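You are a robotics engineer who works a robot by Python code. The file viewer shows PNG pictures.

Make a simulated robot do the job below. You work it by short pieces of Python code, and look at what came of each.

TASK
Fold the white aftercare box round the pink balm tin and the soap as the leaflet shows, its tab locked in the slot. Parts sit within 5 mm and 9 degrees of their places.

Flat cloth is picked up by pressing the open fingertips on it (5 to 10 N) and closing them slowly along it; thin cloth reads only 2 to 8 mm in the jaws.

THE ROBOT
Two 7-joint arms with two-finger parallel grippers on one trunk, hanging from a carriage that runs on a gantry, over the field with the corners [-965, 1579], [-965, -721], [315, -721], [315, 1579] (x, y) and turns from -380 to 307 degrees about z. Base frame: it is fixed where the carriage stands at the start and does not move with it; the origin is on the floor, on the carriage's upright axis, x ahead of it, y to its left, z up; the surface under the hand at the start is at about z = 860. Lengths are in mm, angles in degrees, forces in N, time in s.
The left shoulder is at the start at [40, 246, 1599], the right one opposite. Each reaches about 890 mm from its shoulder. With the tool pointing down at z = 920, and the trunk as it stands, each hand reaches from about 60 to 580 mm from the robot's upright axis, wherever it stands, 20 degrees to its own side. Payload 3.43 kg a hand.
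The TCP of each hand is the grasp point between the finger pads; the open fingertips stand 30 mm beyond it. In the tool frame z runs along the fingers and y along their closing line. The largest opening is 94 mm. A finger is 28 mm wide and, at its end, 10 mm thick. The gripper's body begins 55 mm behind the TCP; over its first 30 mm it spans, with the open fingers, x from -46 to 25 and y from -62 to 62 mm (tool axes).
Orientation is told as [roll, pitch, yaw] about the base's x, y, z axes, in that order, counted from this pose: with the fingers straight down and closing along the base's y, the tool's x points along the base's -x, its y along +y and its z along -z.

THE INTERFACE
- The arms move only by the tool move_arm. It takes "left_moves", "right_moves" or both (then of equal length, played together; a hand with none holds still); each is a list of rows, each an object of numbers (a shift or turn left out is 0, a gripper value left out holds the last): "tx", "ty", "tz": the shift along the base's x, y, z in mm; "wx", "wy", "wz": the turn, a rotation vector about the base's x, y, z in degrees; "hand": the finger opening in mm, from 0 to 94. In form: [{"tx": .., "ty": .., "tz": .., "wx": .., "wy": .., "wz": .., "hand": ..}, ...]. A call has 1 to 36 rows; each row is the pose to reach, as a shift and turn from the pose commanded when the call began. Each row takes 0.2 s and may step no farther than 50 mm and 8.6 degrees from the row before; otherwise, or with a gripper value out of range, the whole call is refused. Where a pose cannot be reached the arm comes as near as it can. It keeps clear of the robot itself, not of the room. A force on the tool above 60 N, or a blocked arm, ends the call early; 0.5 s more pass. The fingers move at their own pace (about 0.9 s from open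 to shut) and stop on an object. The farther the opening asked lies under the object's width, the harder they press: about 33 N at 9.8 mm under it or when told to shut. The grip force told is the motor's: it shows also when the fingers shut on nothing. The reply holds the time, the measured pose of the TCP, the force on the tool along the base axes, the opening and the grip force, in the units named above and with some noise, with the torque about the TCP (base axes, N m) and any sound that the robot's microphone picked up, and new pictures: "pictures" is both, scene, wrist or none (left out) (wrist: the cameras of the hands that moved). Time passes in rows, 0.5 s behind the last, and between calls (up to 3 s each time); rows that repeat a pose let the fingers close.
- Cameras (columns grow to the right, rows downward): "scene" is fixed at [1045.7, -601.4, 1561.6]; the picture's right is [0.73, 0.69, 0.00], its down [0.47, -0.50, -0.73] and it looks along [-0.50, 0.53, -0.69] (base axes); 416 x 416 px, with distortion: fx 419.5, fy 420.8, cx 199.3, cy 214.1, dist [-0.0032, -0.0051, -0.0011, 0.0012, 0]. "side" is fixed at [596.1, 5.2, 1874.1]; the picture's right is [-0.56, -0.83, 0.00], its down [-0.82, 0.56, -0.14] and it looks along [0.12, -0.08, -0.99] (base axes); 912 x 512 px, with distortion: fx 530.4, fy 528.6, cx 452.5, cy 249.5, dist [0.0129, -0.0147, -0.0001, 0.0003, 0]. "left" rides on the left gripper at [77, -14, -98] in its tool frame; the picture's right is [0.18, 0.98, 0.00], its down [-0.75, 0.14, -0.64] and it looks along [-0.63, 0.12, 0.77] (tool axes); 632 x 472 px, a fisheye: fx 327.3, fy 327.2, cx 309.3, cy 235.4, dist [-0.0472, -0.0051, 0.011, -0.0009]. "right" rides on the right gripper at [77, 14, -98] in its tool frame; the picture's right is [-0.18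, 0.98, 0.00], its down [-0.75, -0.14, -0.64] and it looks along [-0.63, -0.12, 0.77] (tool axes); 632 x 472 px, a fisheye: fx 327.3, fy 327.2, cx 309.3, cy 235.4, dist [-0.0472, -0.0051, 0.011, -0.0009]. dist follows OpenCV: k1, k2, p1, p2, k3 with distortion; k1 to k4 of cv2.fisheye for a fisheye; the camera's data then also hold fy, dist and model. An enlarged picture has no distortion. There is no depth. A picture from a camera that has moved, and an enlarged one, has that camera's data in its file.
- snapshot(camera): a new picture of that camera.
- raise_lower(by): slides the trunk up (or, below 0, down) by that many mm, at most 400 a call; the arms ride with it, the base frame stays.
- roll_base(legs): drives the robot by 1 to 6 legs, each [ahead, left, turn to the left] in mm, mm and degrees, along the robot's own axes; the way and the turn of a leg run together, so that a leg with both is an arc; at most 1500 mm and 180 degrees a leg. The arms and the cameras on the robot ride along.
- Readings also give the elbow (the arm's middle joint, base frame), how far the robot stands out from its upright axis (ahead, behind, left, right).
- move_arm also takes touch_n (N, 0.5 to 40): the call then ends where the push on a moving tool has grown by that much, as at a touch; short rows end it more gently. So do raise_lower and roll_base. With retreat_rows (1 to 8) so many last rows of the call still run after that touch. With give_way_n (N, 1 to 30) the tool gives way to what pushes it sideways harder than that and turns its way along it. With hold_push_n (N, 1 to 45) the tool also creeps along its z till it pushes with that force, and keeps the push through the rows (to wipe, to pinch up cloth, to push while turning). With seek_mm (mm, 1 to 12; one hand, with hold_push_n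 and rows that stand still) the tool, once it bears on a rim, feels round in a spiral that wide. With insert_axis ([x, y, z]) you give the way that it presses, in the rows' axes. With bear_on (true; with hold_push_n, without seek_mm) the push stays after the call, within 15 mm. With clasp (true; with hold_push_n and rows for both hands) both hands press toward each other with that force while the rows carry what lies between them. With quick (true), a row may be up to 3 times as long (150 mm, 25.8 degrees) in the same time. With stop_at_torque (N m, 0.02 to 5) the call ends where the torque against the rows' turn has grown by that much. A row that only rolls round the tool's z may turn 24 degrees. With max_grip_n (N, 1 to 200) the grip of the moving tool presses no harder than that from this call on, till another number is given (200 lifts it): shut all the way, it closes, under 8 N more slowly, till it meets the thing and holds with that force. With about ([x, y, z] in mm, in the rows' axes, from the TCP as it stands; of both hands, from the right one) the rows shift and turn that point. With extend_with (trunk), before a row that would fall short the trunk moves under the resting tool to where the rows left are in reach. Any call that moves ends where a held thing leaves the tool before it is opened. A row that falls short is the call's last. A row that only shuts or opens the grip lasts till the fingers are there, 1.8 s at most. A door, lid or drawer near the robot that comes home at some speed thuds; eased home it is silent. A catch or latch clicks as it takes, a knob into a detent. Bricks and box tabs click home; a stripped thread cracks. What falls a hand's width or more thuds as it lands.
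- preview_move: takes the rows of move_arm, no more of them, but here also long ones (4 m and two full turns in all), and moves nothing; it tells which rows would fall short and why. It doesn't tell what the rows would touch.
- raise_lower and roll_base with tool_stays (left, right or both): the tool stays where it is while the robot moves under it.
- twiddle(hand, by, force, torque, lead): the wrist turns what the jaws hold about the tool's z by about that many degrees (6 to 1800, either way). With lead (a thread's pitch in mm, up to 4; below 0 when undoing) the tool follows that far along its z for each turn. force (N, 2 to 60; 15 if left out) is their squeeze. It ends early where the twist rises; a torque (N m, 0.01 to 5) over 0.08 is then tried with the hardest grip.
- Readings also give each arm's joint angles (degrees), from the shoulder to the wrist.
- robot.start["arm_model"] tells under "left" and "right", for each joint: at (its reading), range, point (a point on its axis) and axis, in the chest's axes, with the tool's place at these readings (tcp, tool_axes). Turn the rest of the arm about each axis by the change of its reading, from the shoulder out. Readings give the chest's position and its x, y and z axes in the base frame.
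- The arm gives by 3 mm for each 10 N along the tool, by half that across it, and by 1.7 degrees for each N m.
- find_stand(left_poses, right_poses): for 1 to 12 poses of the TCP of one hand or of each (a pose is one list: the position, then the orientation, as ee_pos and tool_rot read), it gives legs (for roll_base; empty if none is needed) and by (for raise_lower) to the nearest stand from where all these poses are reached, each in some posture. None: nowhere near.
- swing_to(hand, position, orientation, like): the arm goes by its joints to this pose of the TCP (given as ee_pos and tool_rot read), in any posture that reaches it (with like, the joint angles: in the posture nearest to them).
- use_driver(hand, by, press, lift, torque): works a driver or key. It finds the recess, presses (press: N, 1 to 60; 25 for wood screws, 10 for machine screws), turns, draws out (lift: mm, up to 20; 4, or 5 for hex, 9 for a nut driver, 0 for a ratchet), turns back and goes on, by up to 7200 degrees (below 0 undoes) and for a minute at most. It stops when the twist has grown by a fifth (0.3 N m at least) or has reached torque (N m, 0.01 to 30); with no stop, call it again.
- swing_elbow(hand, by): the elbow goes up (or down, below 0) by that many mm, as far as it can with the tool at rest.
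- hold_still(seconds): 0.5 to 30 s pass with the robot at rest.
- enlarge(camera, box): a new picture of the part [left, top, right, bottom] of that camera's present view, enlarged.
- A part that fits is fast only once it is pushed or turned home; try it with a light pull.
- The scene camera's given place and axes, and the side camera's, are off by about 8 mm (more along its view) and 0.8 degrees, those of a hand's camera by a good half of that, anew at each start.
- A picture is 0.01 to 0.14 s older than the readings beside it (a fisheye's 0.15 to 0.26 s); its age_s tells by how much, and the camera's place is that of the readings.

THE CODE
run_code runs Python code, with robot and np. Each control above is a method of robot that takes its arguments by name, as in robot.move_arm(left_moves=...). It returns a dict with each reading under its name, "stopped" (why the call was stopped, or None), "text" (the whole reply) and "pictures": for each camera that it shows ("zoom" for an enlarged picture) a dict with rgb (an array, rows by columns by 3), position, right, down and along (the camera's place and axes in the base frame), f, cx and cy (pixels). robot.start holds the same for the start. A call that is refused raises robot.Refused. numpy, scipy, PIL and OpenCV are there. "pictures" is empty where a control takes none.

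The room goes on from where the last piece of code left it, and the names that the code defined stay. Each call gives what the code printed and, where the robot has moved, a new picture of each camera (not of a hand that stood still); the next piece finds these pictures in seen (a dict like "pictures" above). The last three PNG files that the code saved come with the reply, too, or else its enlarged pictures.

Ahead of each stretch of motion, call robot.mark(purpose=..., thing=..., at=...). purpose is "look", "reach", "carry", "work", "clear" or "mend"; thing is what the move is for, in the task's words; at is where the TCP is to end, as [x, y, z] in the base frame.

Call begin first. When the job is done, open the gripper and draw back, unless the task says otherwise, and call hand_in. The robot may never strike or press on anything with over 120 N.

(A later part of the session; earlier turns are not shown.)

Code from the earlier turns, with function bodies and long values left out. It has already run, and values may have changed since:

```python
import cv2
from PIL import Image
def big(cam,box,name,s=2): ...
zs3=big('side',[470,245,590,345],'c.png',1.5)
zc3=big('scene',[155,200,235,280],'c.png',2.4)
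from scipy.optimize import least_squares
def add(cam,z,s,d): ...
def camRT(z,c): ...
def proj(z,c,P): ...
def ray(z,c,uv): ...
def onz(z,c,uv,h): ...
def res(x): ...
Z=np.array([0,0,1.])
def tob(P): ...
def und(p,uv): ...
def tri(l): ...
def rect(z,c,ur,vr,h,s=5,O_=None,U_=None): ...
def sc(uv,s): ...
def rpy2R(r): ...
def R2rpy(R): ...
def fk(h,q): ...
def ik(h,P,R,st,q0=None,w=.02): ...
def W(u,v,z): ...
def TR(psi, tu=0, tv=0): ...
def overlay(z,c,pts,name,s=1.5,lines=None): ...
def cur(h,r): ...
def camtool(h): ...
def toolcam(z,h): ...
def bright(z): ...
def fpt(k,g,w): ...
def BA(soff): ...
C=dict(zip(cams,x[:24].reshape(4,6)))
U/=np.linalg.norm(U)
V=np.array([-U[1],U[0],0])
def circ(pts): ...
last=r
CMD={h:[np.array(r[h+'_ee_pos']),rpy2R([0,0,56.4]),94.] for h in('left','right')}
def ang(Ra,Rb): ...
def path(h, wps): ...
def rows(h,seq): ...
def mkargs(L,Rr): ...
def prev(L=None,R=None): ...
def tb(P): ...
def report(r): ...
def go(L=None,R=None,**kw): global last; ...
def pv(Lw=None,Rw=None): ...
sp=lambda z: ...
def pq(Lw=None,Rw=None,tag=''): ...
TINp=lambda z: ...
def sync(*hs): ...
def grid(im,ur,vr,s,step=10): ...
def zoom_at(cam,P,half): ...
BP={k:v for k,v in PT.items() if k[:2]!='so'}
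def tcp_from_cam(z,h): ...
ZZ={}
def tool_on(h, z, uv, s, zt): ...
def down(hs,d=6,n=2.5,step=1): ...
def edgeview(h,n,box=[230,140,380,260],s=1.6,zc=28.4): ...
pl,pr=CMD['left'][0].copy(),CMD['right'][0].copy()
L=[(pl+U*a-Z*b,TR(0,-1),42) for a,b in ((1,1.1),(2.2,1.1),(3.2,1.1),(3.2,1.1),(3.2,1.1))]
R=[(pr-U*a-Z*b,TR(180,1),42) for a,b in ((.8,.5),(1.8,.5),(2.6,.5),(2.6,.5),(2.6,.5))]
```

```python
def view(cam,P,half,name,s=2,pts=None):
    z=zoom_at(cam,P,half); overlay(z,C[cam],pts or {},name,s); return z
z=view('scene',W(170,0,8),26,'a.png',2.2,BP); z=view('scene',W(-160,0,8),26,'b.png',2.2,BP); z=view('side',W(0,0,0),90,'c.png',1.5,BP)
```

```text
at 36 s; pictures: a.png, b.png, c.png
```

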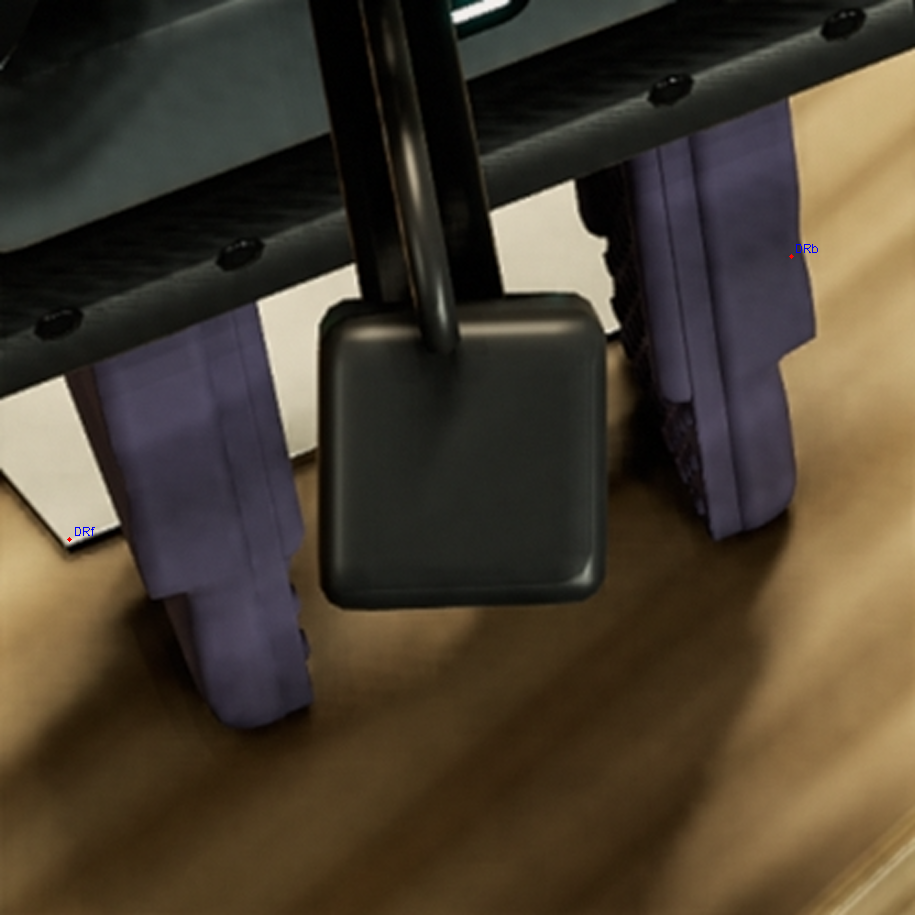

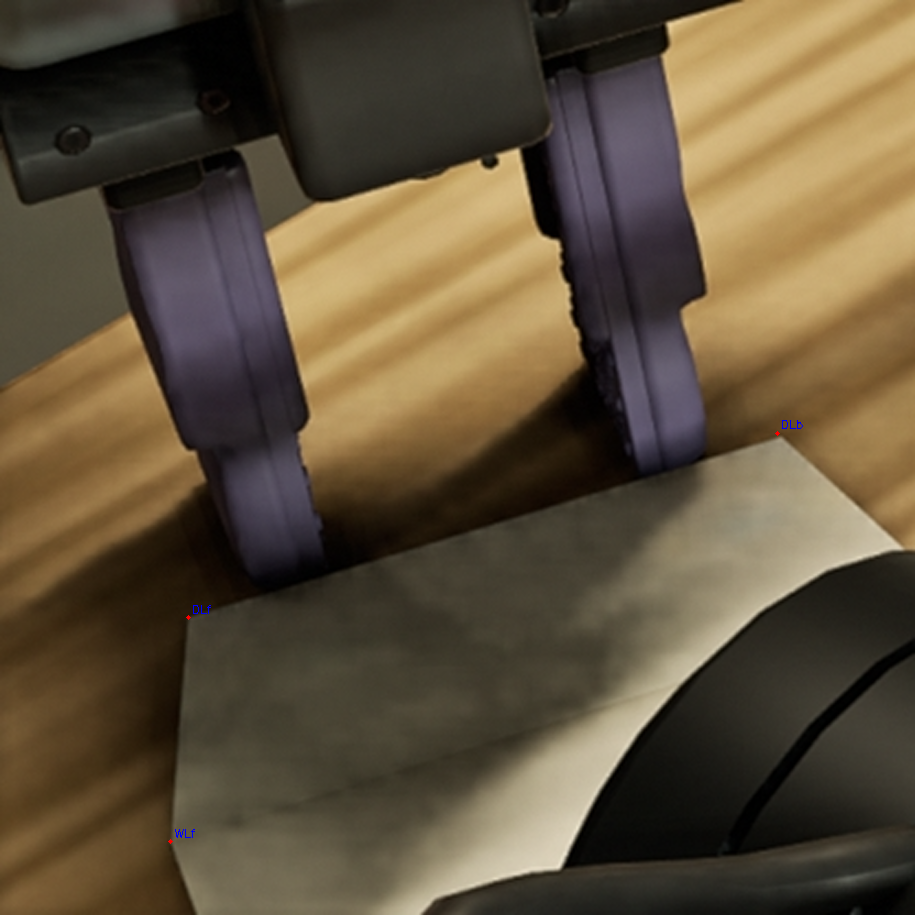

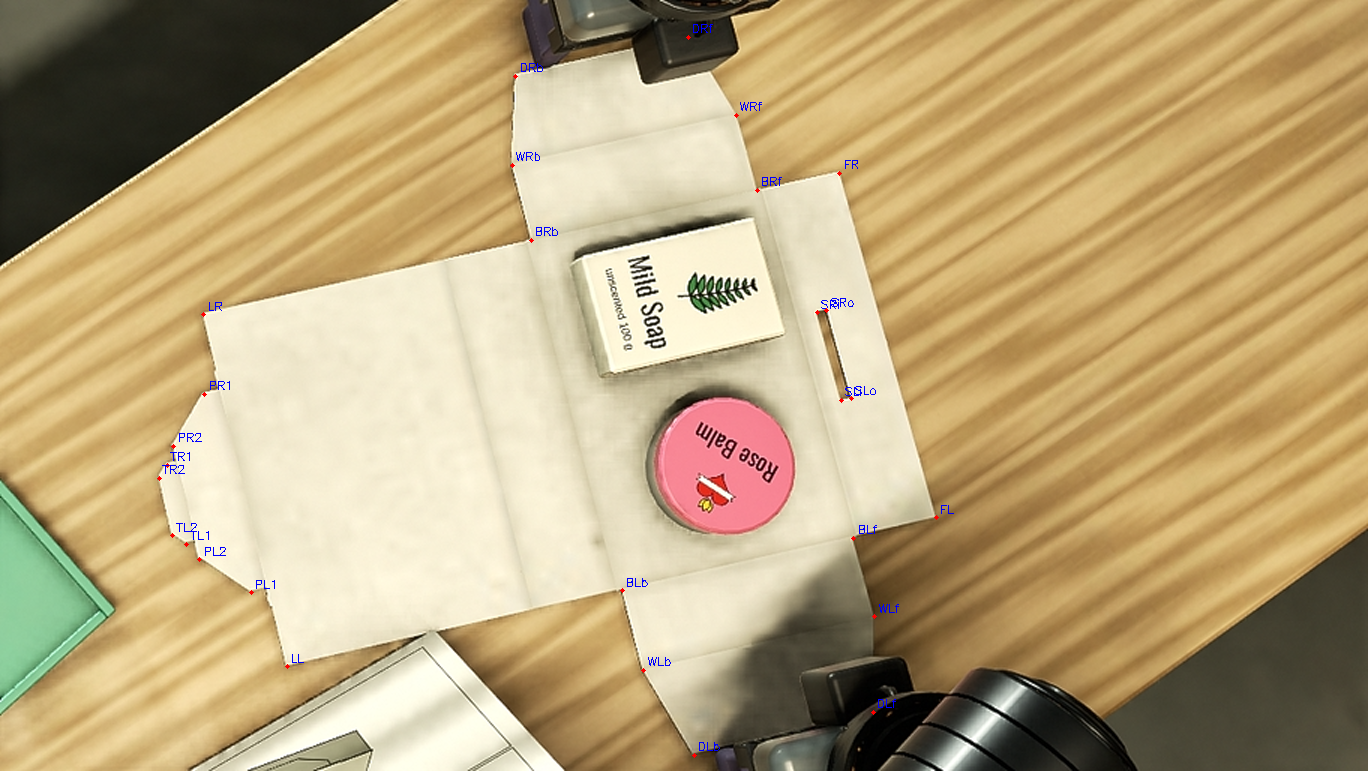

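```python
z=view('side',W(158,30,3),14,'a.png',1.4)
zr=robot.enlarge(camera='right',box=[60,150,460,340])['pictures']['zoom']; overlay(bright(zr),C['right'],BP,'b.png',2)
print(tb(tcp_from_cam(zr,'right')[0]))
print(last['text'])
```

```text
[170.   -0.6  30.2]
clock: 35.5
left_ee_pos: [347.7, -236.0, 891.5]
left_tool_rot: [-0.1, 1.3, -21.3]
left_ft_force: [-2.3, 0.7, 3.9]
left_mean force: [-2.55, 1.27, 3.81]
left_ft_torque: [0.09, -0.01, 0.06]
left_opening: 41.6
left_finger_force: 0.0
left_joint angles: [-15.1, 8.8, -18.3, 101.6, -25.6, -84.7, -32.3]
left_elbow: [52.6, -420.6, 1149.1]
right_ee_pos: [664.8, -362.1, 889.6]
right_tool_rot: [-0.1, 0.8, 158.6]
right_ft_force: [-0.2, -0.1, 1.2]
right_mean force: [0.16, -0.09, 0.53]
right_ft_torque: [-0.03, 0.0, -0.02]
right_opening: 42.7
right_finger_force: 0.1
right_joint angles: [-6.1, 4.8, -6.9, 92.4, -37.1, -84.7, -57.8]
right_elbow: [551.7, -685.5, 1137.3]
left joints allow a turn about the tool's z of: [260.0, -220.0]
right joints allow a turn about the tool's z of: [220.0, -230.0]
trunk travel left (down, up): [-633.0, 148.0]
robot x, y, heading: [302.2, -564.2, 56.3]
stands out: [423.0, 94.0, 354.0, 327.0]
chest position: [304.0, -564.3, 1479.1]
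chest axes: [[0.5534, 0.8329, 0.0001], [-0.8329, 0.5534, 0.0005], [0.0003, -0.0003, 1.0]]
at 36 s; pictures: a.png, b.png
```

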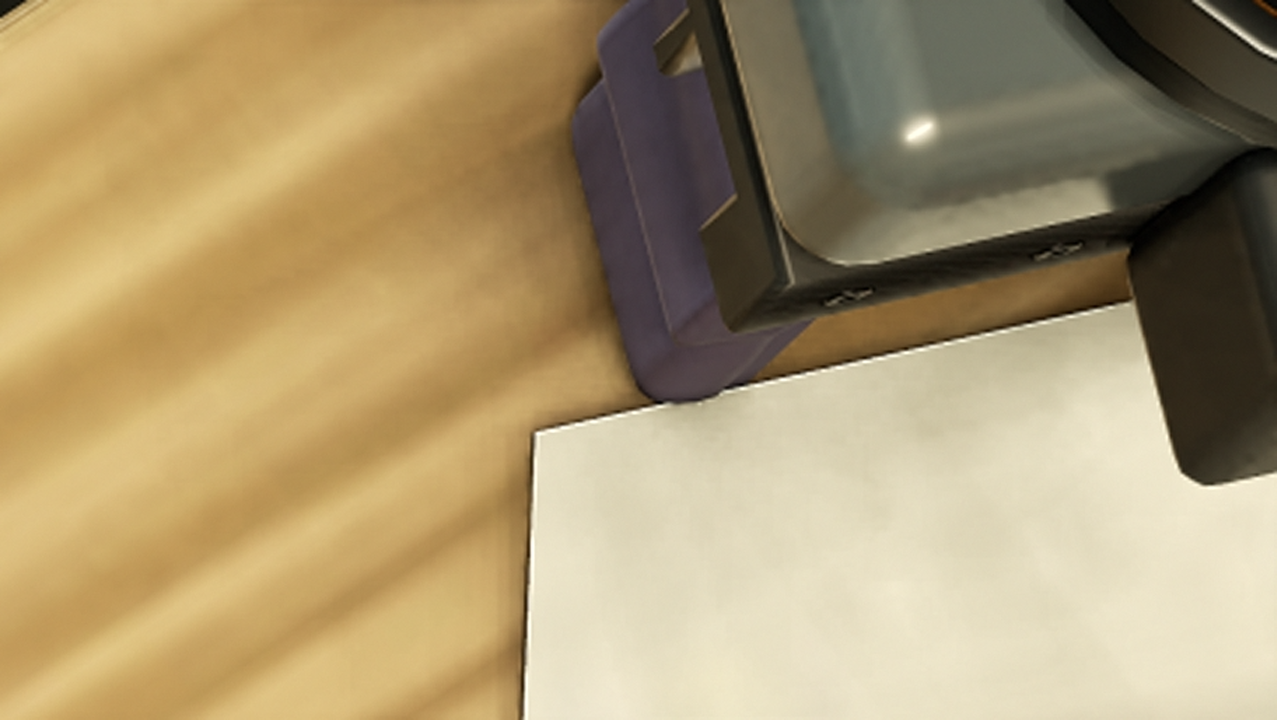

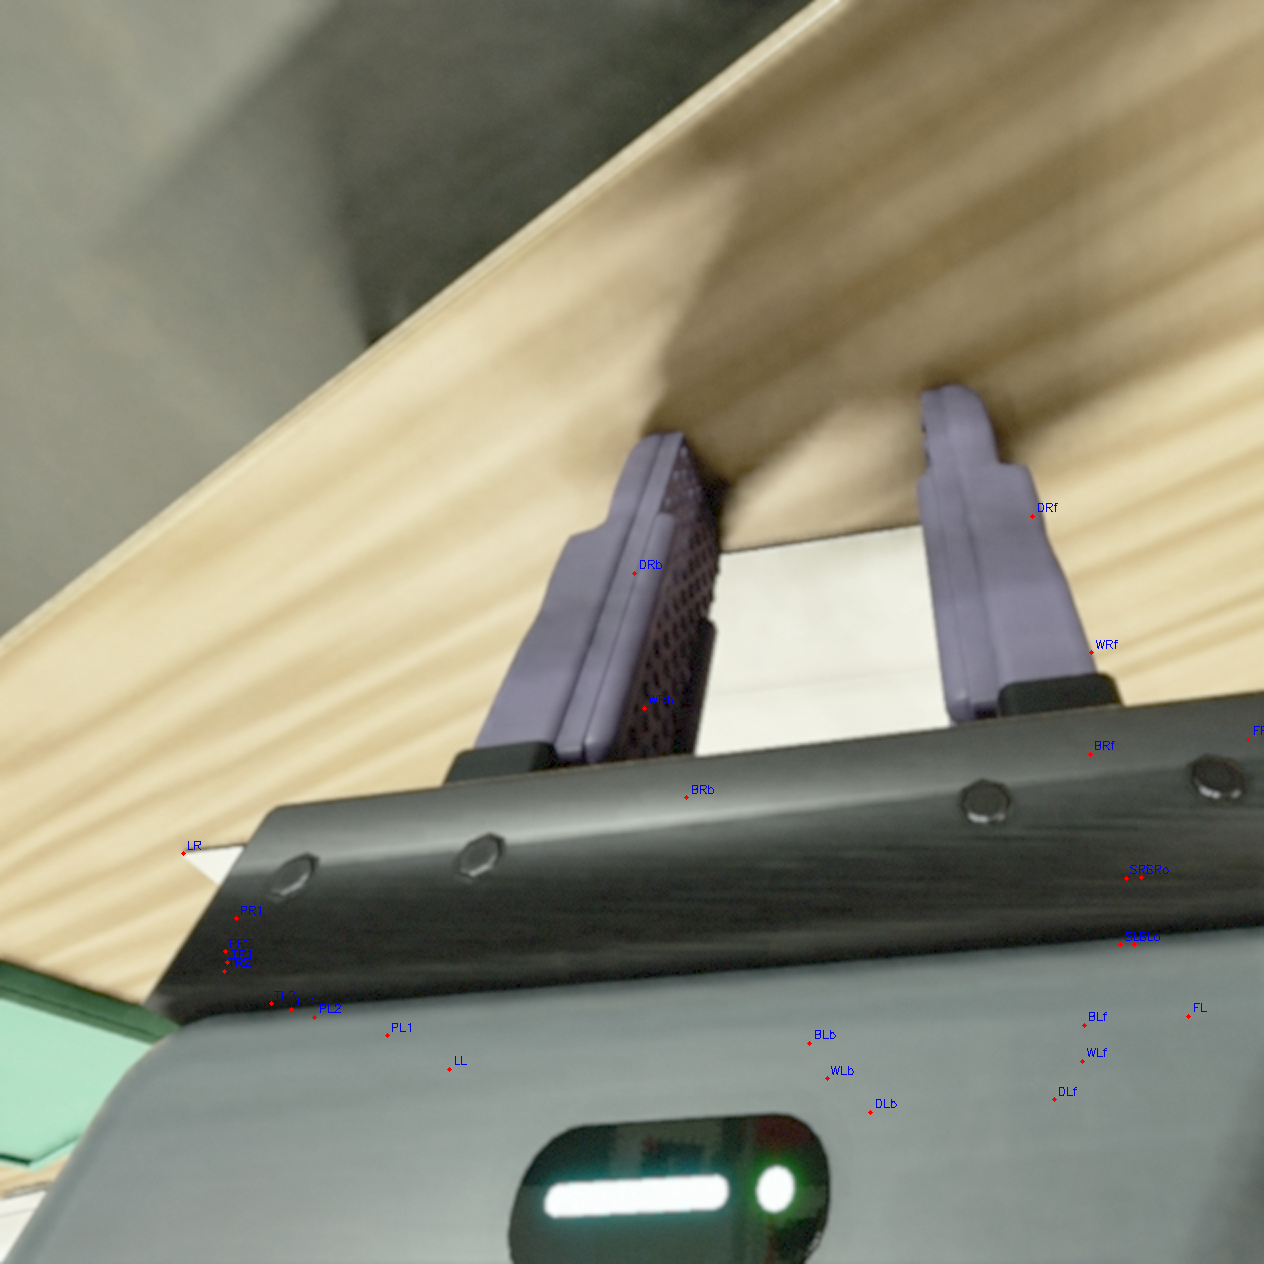

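```python
_rep=report
def report(r):
    print('t',r['clock'],'stopped:',r['stopped'])
    B=np.array([U,V,Z])
    for h in('left','right'):
        p,R=cur(h,r); F=np.array(r.get(h+'_mean force',r[h+'_ft_force']))
        print(' ',h,'box',tb(p),'err',B@(p-CMD[h][0]),'aerr %.1f'%ang(R,CMD[h][1]),'Fmean' if h+'_mean force' in r else 'F',np.round(B@F,2).tolist(),'open',r[h+'_opening'],'grip',r[h+'_finger_force'],'q',np.round(r[h+'_joint angles']).astype(int))
    ex=[l for l in r['text'].split('\n') if not any(l.startswith(k) for k in('clock','left_','right_','trunk travel','robot x','stands out','chest','left joints','right joints','stopped in'))]
    if ex: print(' ',ex)
pr=CMD['right'][0].copy()
R=[(pr-U*a-Z*b,TR(180,1),42) for a,b in ((.7,.3),(1.3,.3),(1.3,.3),(1.3,.3),(1.3,.3))]
r=go(None,R)
edgeview('right','b.png',zc=28); z=view('side',W(158,30,3),14,'a.png',1.0); edgeview('left','c.png',s=1,zc=28)
```

```text
t 36.6 stopped: None
  left box [-169.6    0.2   32.4] err [-1.4  0.2  2.7] aerr 0.3 Fmean [-2.41, 0.06, 4.05] open 41.6 grip 0.1 q [-15   9 -18 102 -26 -85 -32]
  right box [171.2  -1.4  30.5] err [ 2.7 -1.4  0.4] aerr 0.2 Fmean [0.31, -1.22, 3.55] open 42.6 grip 0.0 q [ -6   5  -7  92 -37 -85 -58]
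right [170.   -0.5  30.2]
left [-170.2   -2.3   31.6]
at 37 s; pictures: scene, side, b.png, a.png, c.png
```

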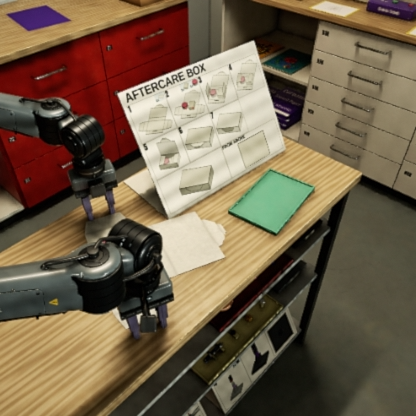

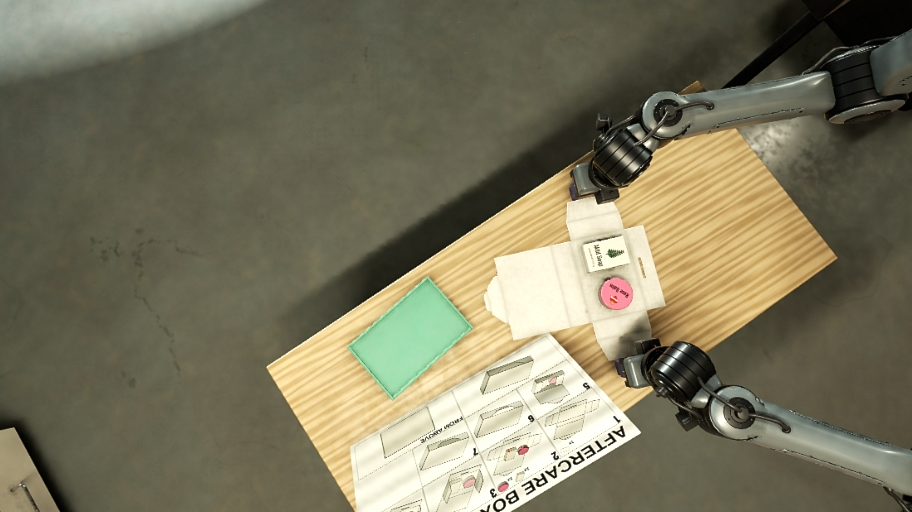

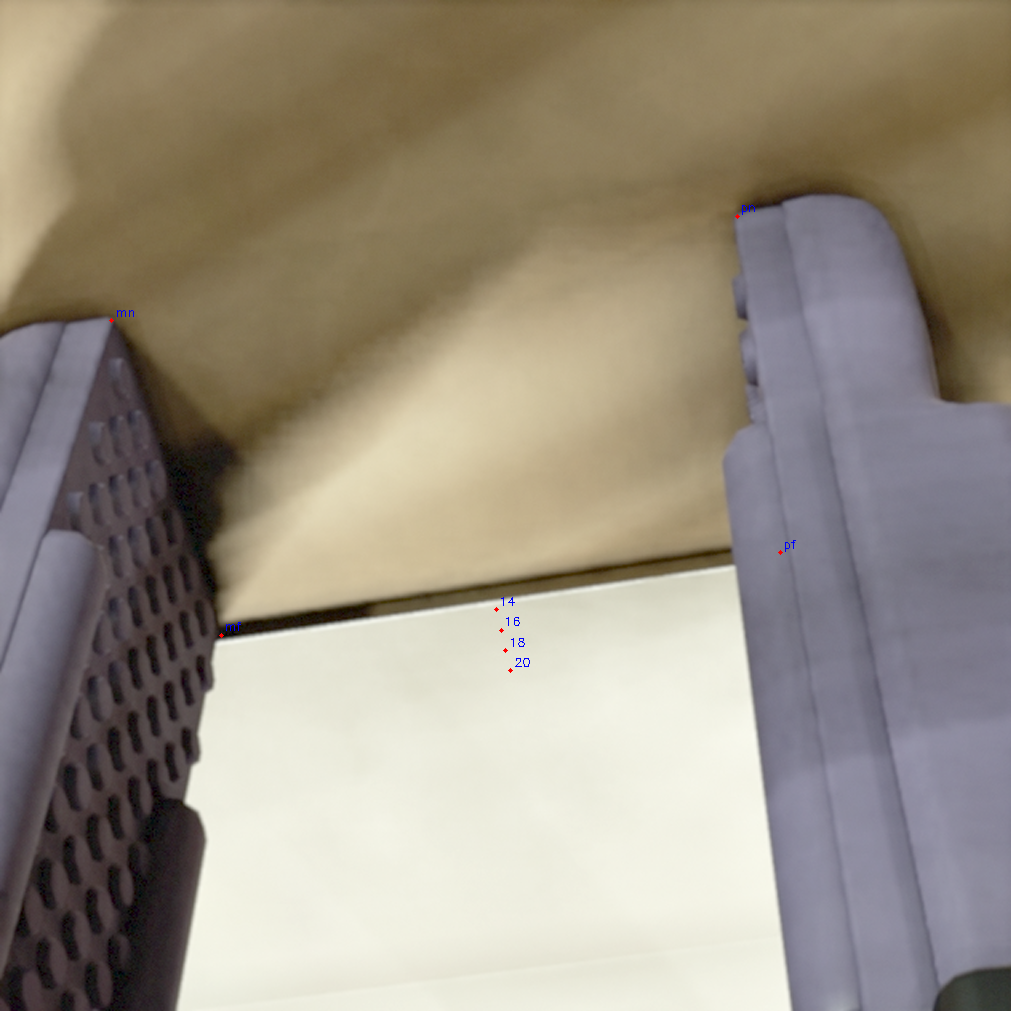

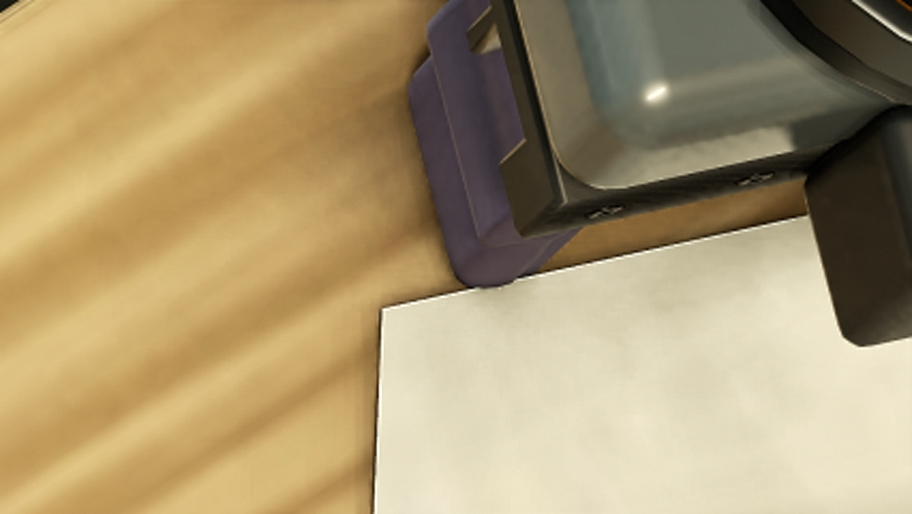

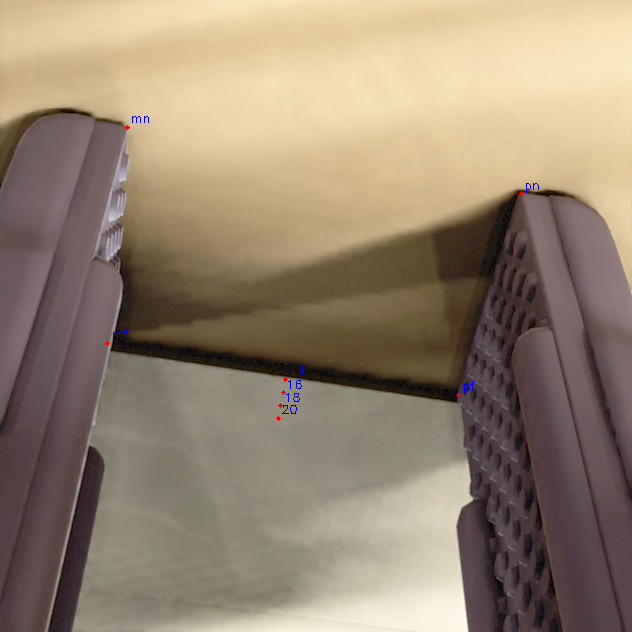

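```python
def edge(t1,p2,L1=35.5,L2=40.):
    a,b=np.radians(t1),np.radians(t1+p2); return L1*(1-np.cos(a))+L2*(1-np.cos(b)),L1*np.sin(a)+L2*np.sin(b)
pl,pr=CMD['left'][0].copy(),CMD['right'][0].copy()
arc=[(.8,0),(1.4,.5),(1.7,3)]+[(1.6+edge(*a)[0],edge(*a)[1]) for a in ((1,8),(3,13),(6,18),(11,22),(17,25),(24,25),(31,25),(38,25),(45,25),(51,25),(55,25))]
L=[(pl+U*a+Z*b,TR(0,-1),42) for a,b in arc]; R=[(pr-U*(a-.2)+Z*b,TR(180,1),42) for a,b in arc]
S,a=mkargs(L,R); t=robot.preview_move(**a); print(t['text'])
if 'short' not in t['text']:
    robot.mark(purpose='work',thing='side flaps of the aftercare box',at=[float(v) for v in R[-1][0]])
    r=go(L,R)
    z=view('side',W(0,0,20),75,'a.png',1.3,BP); z=view('scene',W(0,0,20),70,'b.png',2,BP)
```

```text
every row is in reach
t 39.8 stopped: None
  left box [-119.4    1.3   98.4] err [-1.   1.3  0.2] aerr 0.3 F [-0.26, -0.43, 0.2] open 41.7 grip 0.3 q [-13   3 -21 109 -26 -97 -31]
  right box [119.5  -2.   98.1] err [ 0.6 -2.  -0.5] aerr 0.1 F [0.99, 0.49, 0.0] open 42.6 grip 0.1 q [ -8  -2  -8 104 -38 -98 -56]
at 40 s; pictures: scene, right, left, side, a.png, b.png
```

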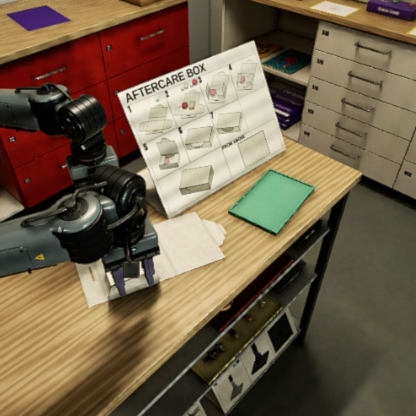

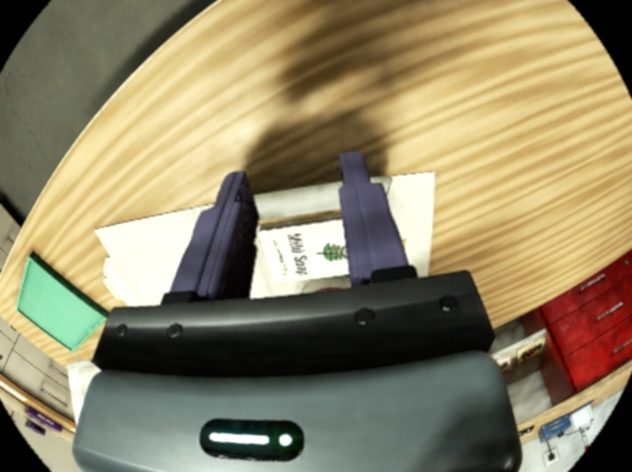

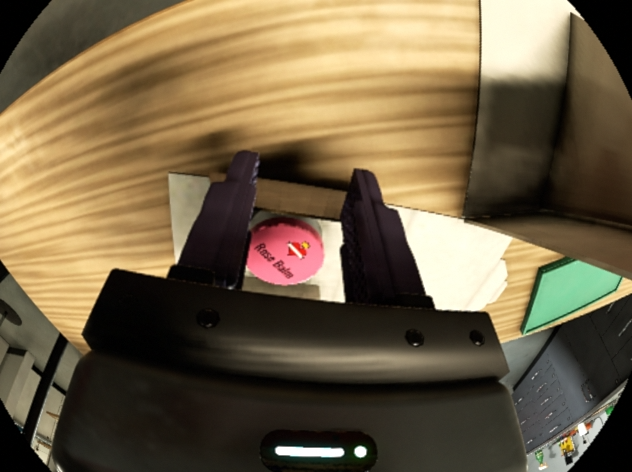

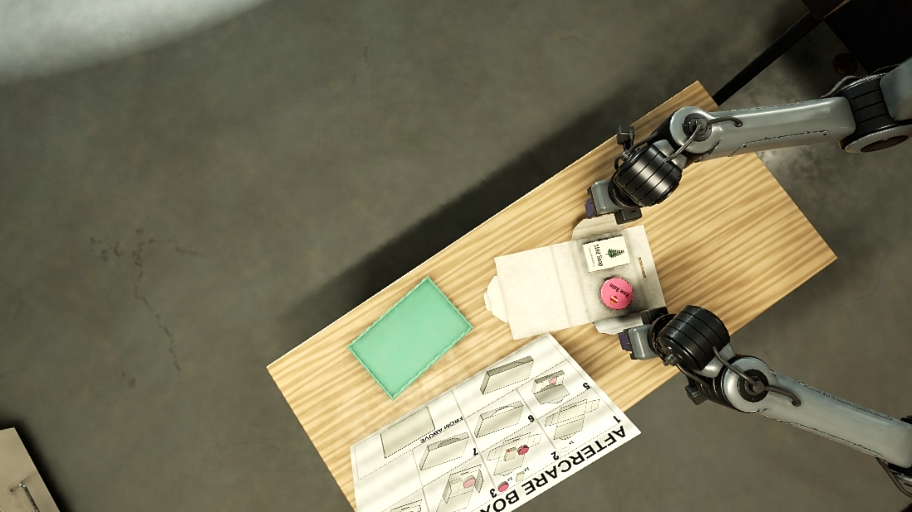

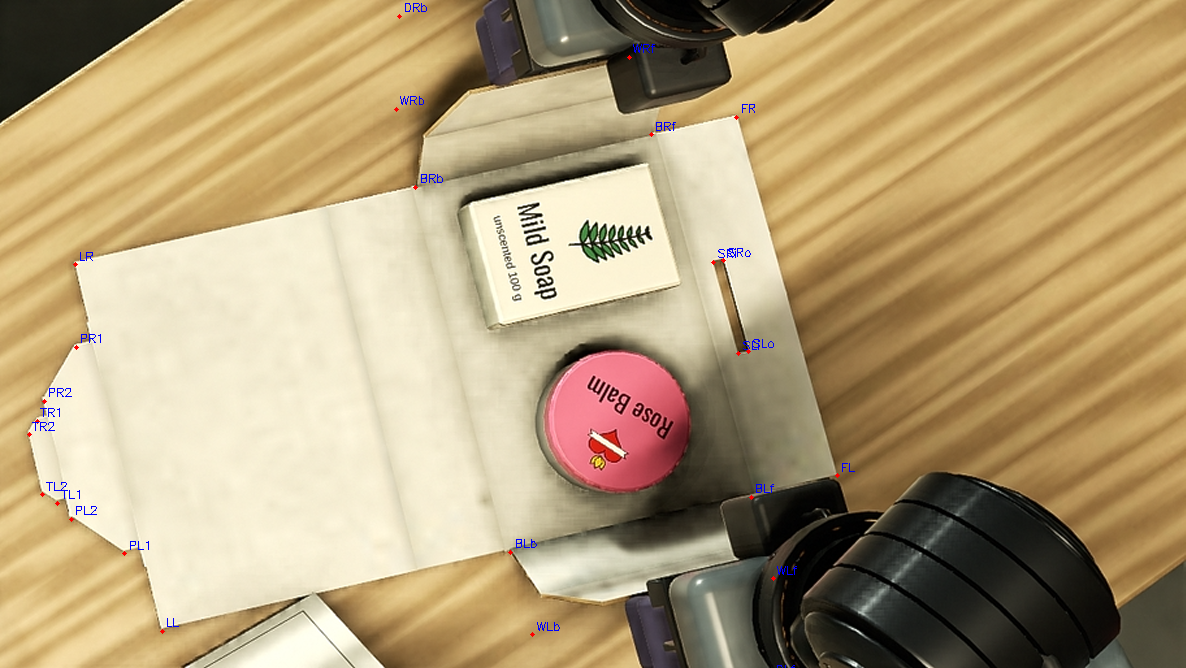

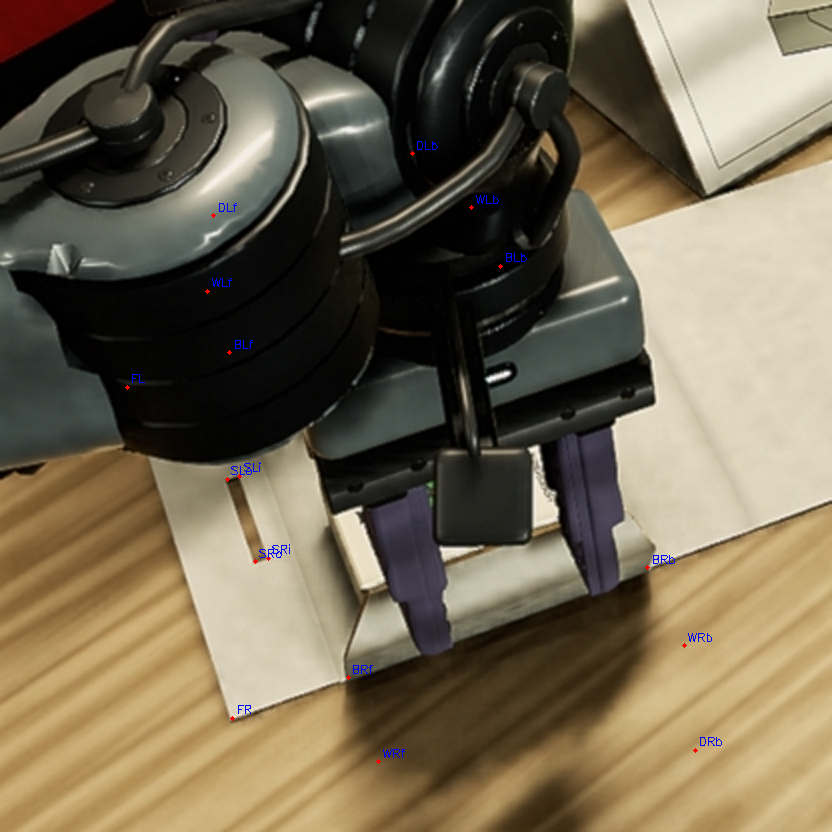

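```python
ST=dict(du=0.,dv=0.,yaw=0.,wR=55.,dR=25.,wL=55.,dL=25.,F=0.,B=0.,L=0.,P=0.,T=0.)
TH=1.9; ZH=1.2-TH/2   # hinge height in my box coordinates (card top = 1.2)
def chain(x0,Ls,As):
    p=np.array([x0,ZH]); a=0; out=[]
    for L,A in zip(Ls,As):
        a+=np.radians(A); d=np.array([np.cos(a),np.sin(a)]); out.append((p.copy(),d,np.array([-d[1],d[0]]))); p=p+L*d
    return out
def model(s,side=1):
    # side=+1: inner (upper) face, -1: outer face, 0: middle
    P={}; o=side*TH/2
    def at(c,l): return c[0]+l*c[1]+o*c[2]
    for sg,k in((1,'R'),(-1,'L')):
        c=chain(80.4,[35.5,40],[s['w'+k],s['d'+k]])
        for nm,cc,l,hw in(('B',c[0],0,53.05),('W',c[0],35.5,53),('D',c[1],40,40.9)):
            q=at(cc,l); P[nm+k+'f']=[sg*q[0],-hw,q[1]]; P[nm+k+'b']=[sg*q[0],hw,q[1]]
        c=chain(55,[36.6],[s['F']])[0]
        for nm,l,hw in(('G'+k,0,79.9),('F'+k,36.6,79.9),('S'+k+'i',9.45,20.3),('S'+k+'o',13.85,20.3)):
            q=at(c,l); P[nm]=[sg*hw,-q[0],q[1]]
        c=chain(55,[38.5,112.2,26.5,9.6],[s['B'],s['L'],s['P'],s['T']])
        for nm,cc,l,hw in(('H'+k,c[0],0,79.9),('K'+k,c[0],38.5,79.9),('L'+k,c[1],112.2,79.9),('P'+k+'0',c[2],0,45),('P'+k+'1',c[2],7.7,45),('P'+k+'2',c[2],26.5,25.7),('T'+k+'0',c[3],0,17.9),('T'+k+'1',c[3],4.4,17.9),('T'+k+'2',c[3],9.6,13)):
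            q=at(cc,l); P[nm]=[sg*hw+.3,q[0],q[1]]
    a=np.radians(s['yaw']); Rz=np.array([[np.cos(a),-np.sin(a),0],[np.sin(a),np.cos(a),0],[0,0,1]])
    return {k:W(*(Rz@np.array(v)+[s['du'],s['dv'],0])) for k,v in P.items()}
POLY=[['B%sf'%k,'W%sf'%k,'D%sf'%k,'D%sb'%k,'W%sb'%k,'B%sb'%k,'B%sf'%k] for k in 'RL']+[['W%sf'%k,'W%sb'%k] for k in 'RL']+[['GL','FL','FR','GR','GL'],['SLi','SLo','SRo','SRi','SLi'],['HL','KL','LL','LR','KR','HR','HL'],['KL','KR'],['PL0','PL1','PL2','PR2','PR1','PR0'],['TL0','TL1','TL2','TR2','TR1','TR0']]
def wire(z,cam,name,s=1.5,st=None,side=1,extra={},br=False):
    M=model(st or ST,side); im=cv2.resize((bright(z) if br else z)['rgb'],None,fx=s,fy=s,interpolation=cv2.INTER_CUBIC); R,t=camRT(z,C[cam])
    for pl in POLY:
        for a,b in zip(pl,pl[1:]):
            n=max(2,int(np.linalg.norm(M[a]-M[b])/4)+1)
            for P in np.linspace(M[a],M[b],n):
                if (P-t)@R[2]>5:
                    q=(proj(z,C[cam],P)[0]+.5)*s-.5
                    if abs(q).max()<5000: cv2.circle(im,(int(round(q[0])),int(round(q[1]))),1,(255,0,0),-1)
    for n,P in extra.items():
        q=(proj(z,C[cam],P)[0]+.5)*s-.5
        if abs(q).max()<5000: cv2.circle(im,(int(round(q[0])),int(round(q[1]))),2,(0,0,255),-1); cv2.putText(im,n,(int(q[0])+4,int(q[1])-4),0,.4,(0,0,255))
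    Image.fromarray(im).save(name)
def fit(ob,keys,side=1,upd=True):
    # ob: list of (cam,z,scale,{name:(x,y)}[,side])
    def f(x):
        s=dict(ST); s.update(zip(keys,x)); r=[]
        for o in ob:
            cam,z,scl,d=o[:4]; M=model(s,o[4] if len(o)>4 else side)
            for k,uv in d.items(): r+=list((proj(z,C[cam],M[k])[0]-sc(uv,scl))*np.linalg.norm(M[k]-z['position'])/z['f'])
        return np.array(r)
    s=least_squares(f,[ST[k] for k in keys]); out=dict(zip(keys,np.round(s.x,1).tolist())); print(out,'rms mm %.2f'%np.sqrt(np.mean(s.fun**2)))
    if upd: ST.update(out)
    return out
zs=zoom_at('side',W(0,0,20),75); zc=zoom_at('scene',W(0,0,20),70)
fit([('side',zs,1.3,dict(WRb=(424,135),DRb=(469,90),WLb=(541,595),DLb=(606,603),LR=(75,264),LL=(162,631),FR=(736,117),FL=(837,476)),0),('scene',zc,2,dict(DRf=(367,592),WRf=(346,656),WRb=(655,548)),0)],['du','dv','yaw','wR','dR','wL','dL'])
wire(zs,'side','a.png',1.3,side=0)
for h,n in(('left','b.png'),('right','c.png')): edgeview(h,n,box=[200,120,410,290],s=1.3,zc=30)
```

```text
{'du': -0.1, 'dv': -0.5, 'yaw': -0.1, 'wR': 62.7, 'dR': 13.7, 'wL': 59.5, 'dL': 22.4} rms mm 0.68
left [-118.4   -1.5   99.1]
right [119.7  -1.7  98.3]
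at 40 s; pictures: a.png, b.png, c.png
```

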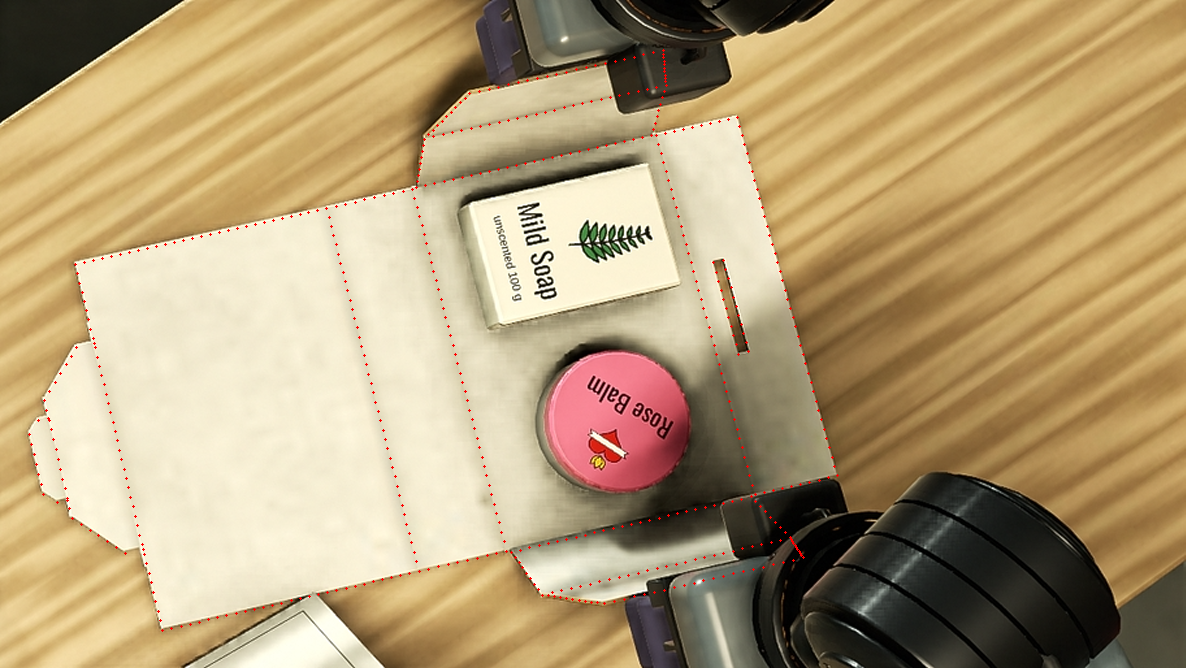

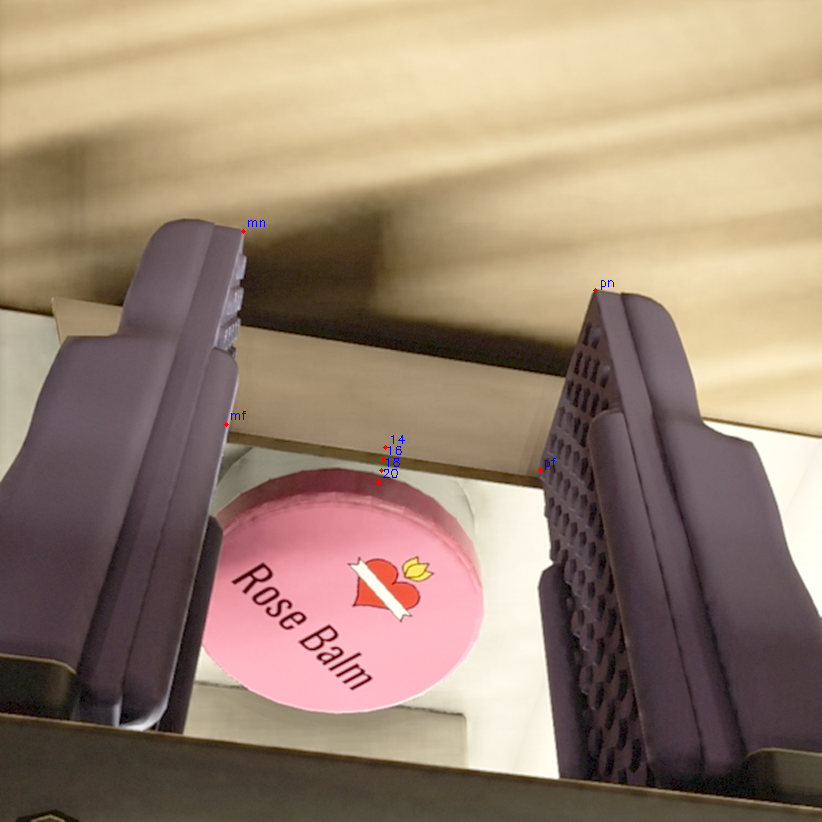

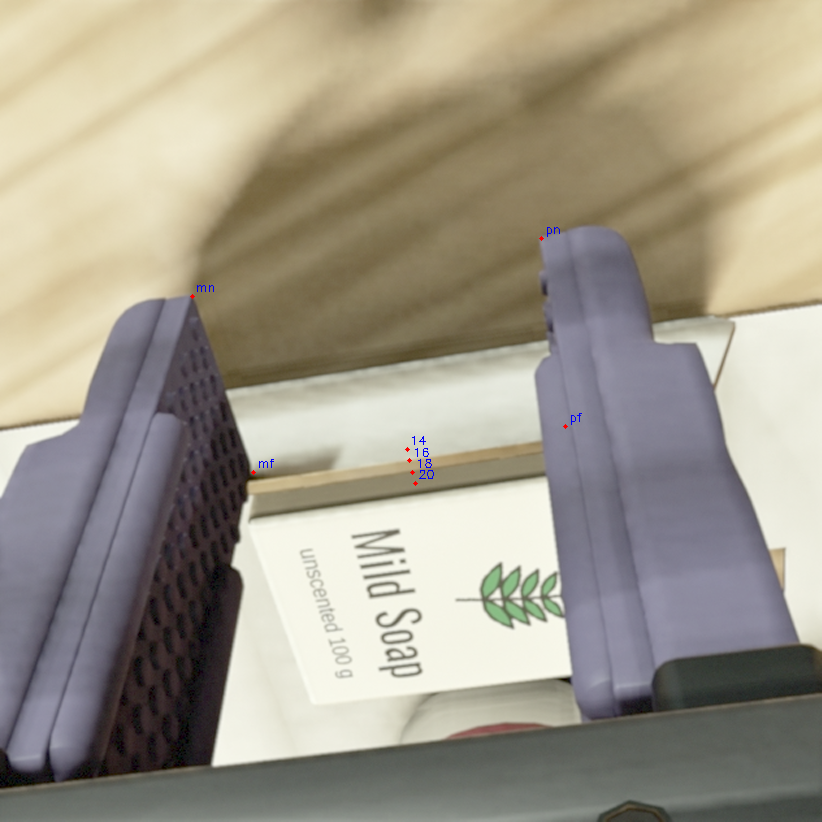

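```python
print('stand corner',tb(tri([(zs3,C['side'],sc((822,672),1.5)),(zc3,C['scene'],sc((171,238),2.4))])[0]))
CMD['left'][0]=W(-118.6,0,98.6); CMD['right'][0]=W(119.7,-1,98.4)
wp=[(112,80,3),(101,63,3),(88.8,59,4)]
L=path('left',[(W(-u,0,z),None,None,n) for u,z,n in wp]); R=path('right',[(W(u,-1,z),None,None,n) for u,z,n in wp])
L+=[L[-1]]*3; R+=[R[-1]]*3
S,a=mkargs(L,R); t=robot.preview_move(**a); print(t['text'])
if 'short' not in t['text']:
    robot.mark(purpose='work',thing='side walls of the aftercare box',at=[float(v) for v in R[-1][0]])
    r=go(L,R)
    ST.update(wR=102,wL=102,dR=5,dL=10)
    zs=zoom_at('side',W(0,0,20),60); zc=zoom_at('scene',W(0,0,20),60); wire(zs,'side','a.png',1.5,side=0); wire(zc,'scene','b.png',2,side=0)
```

```text
stand corner [-78.8 138.8   3.2]
every row is in reach
t 42.6 stopped: None
  left box [-91.1   2.   60.9] err [-2.3  2.   1.9] aerr 0.5 Fmean [-8.09, 0.17, 8.29] open 41.7 grip 0.1 q [ -8   5 -28 100 -24 -91 -26]
  right box [93.1  0.3 62.8] err [4.3 1.3 3.8] aerr 0.7 Fmean [9.28, -0.72, 6.85] open 42.4 grip 0.0 q [ -6   3 -18  97 -35 -91 -49]
at 43 s; pictures: scene, right, left, side, a.png, b.png
```

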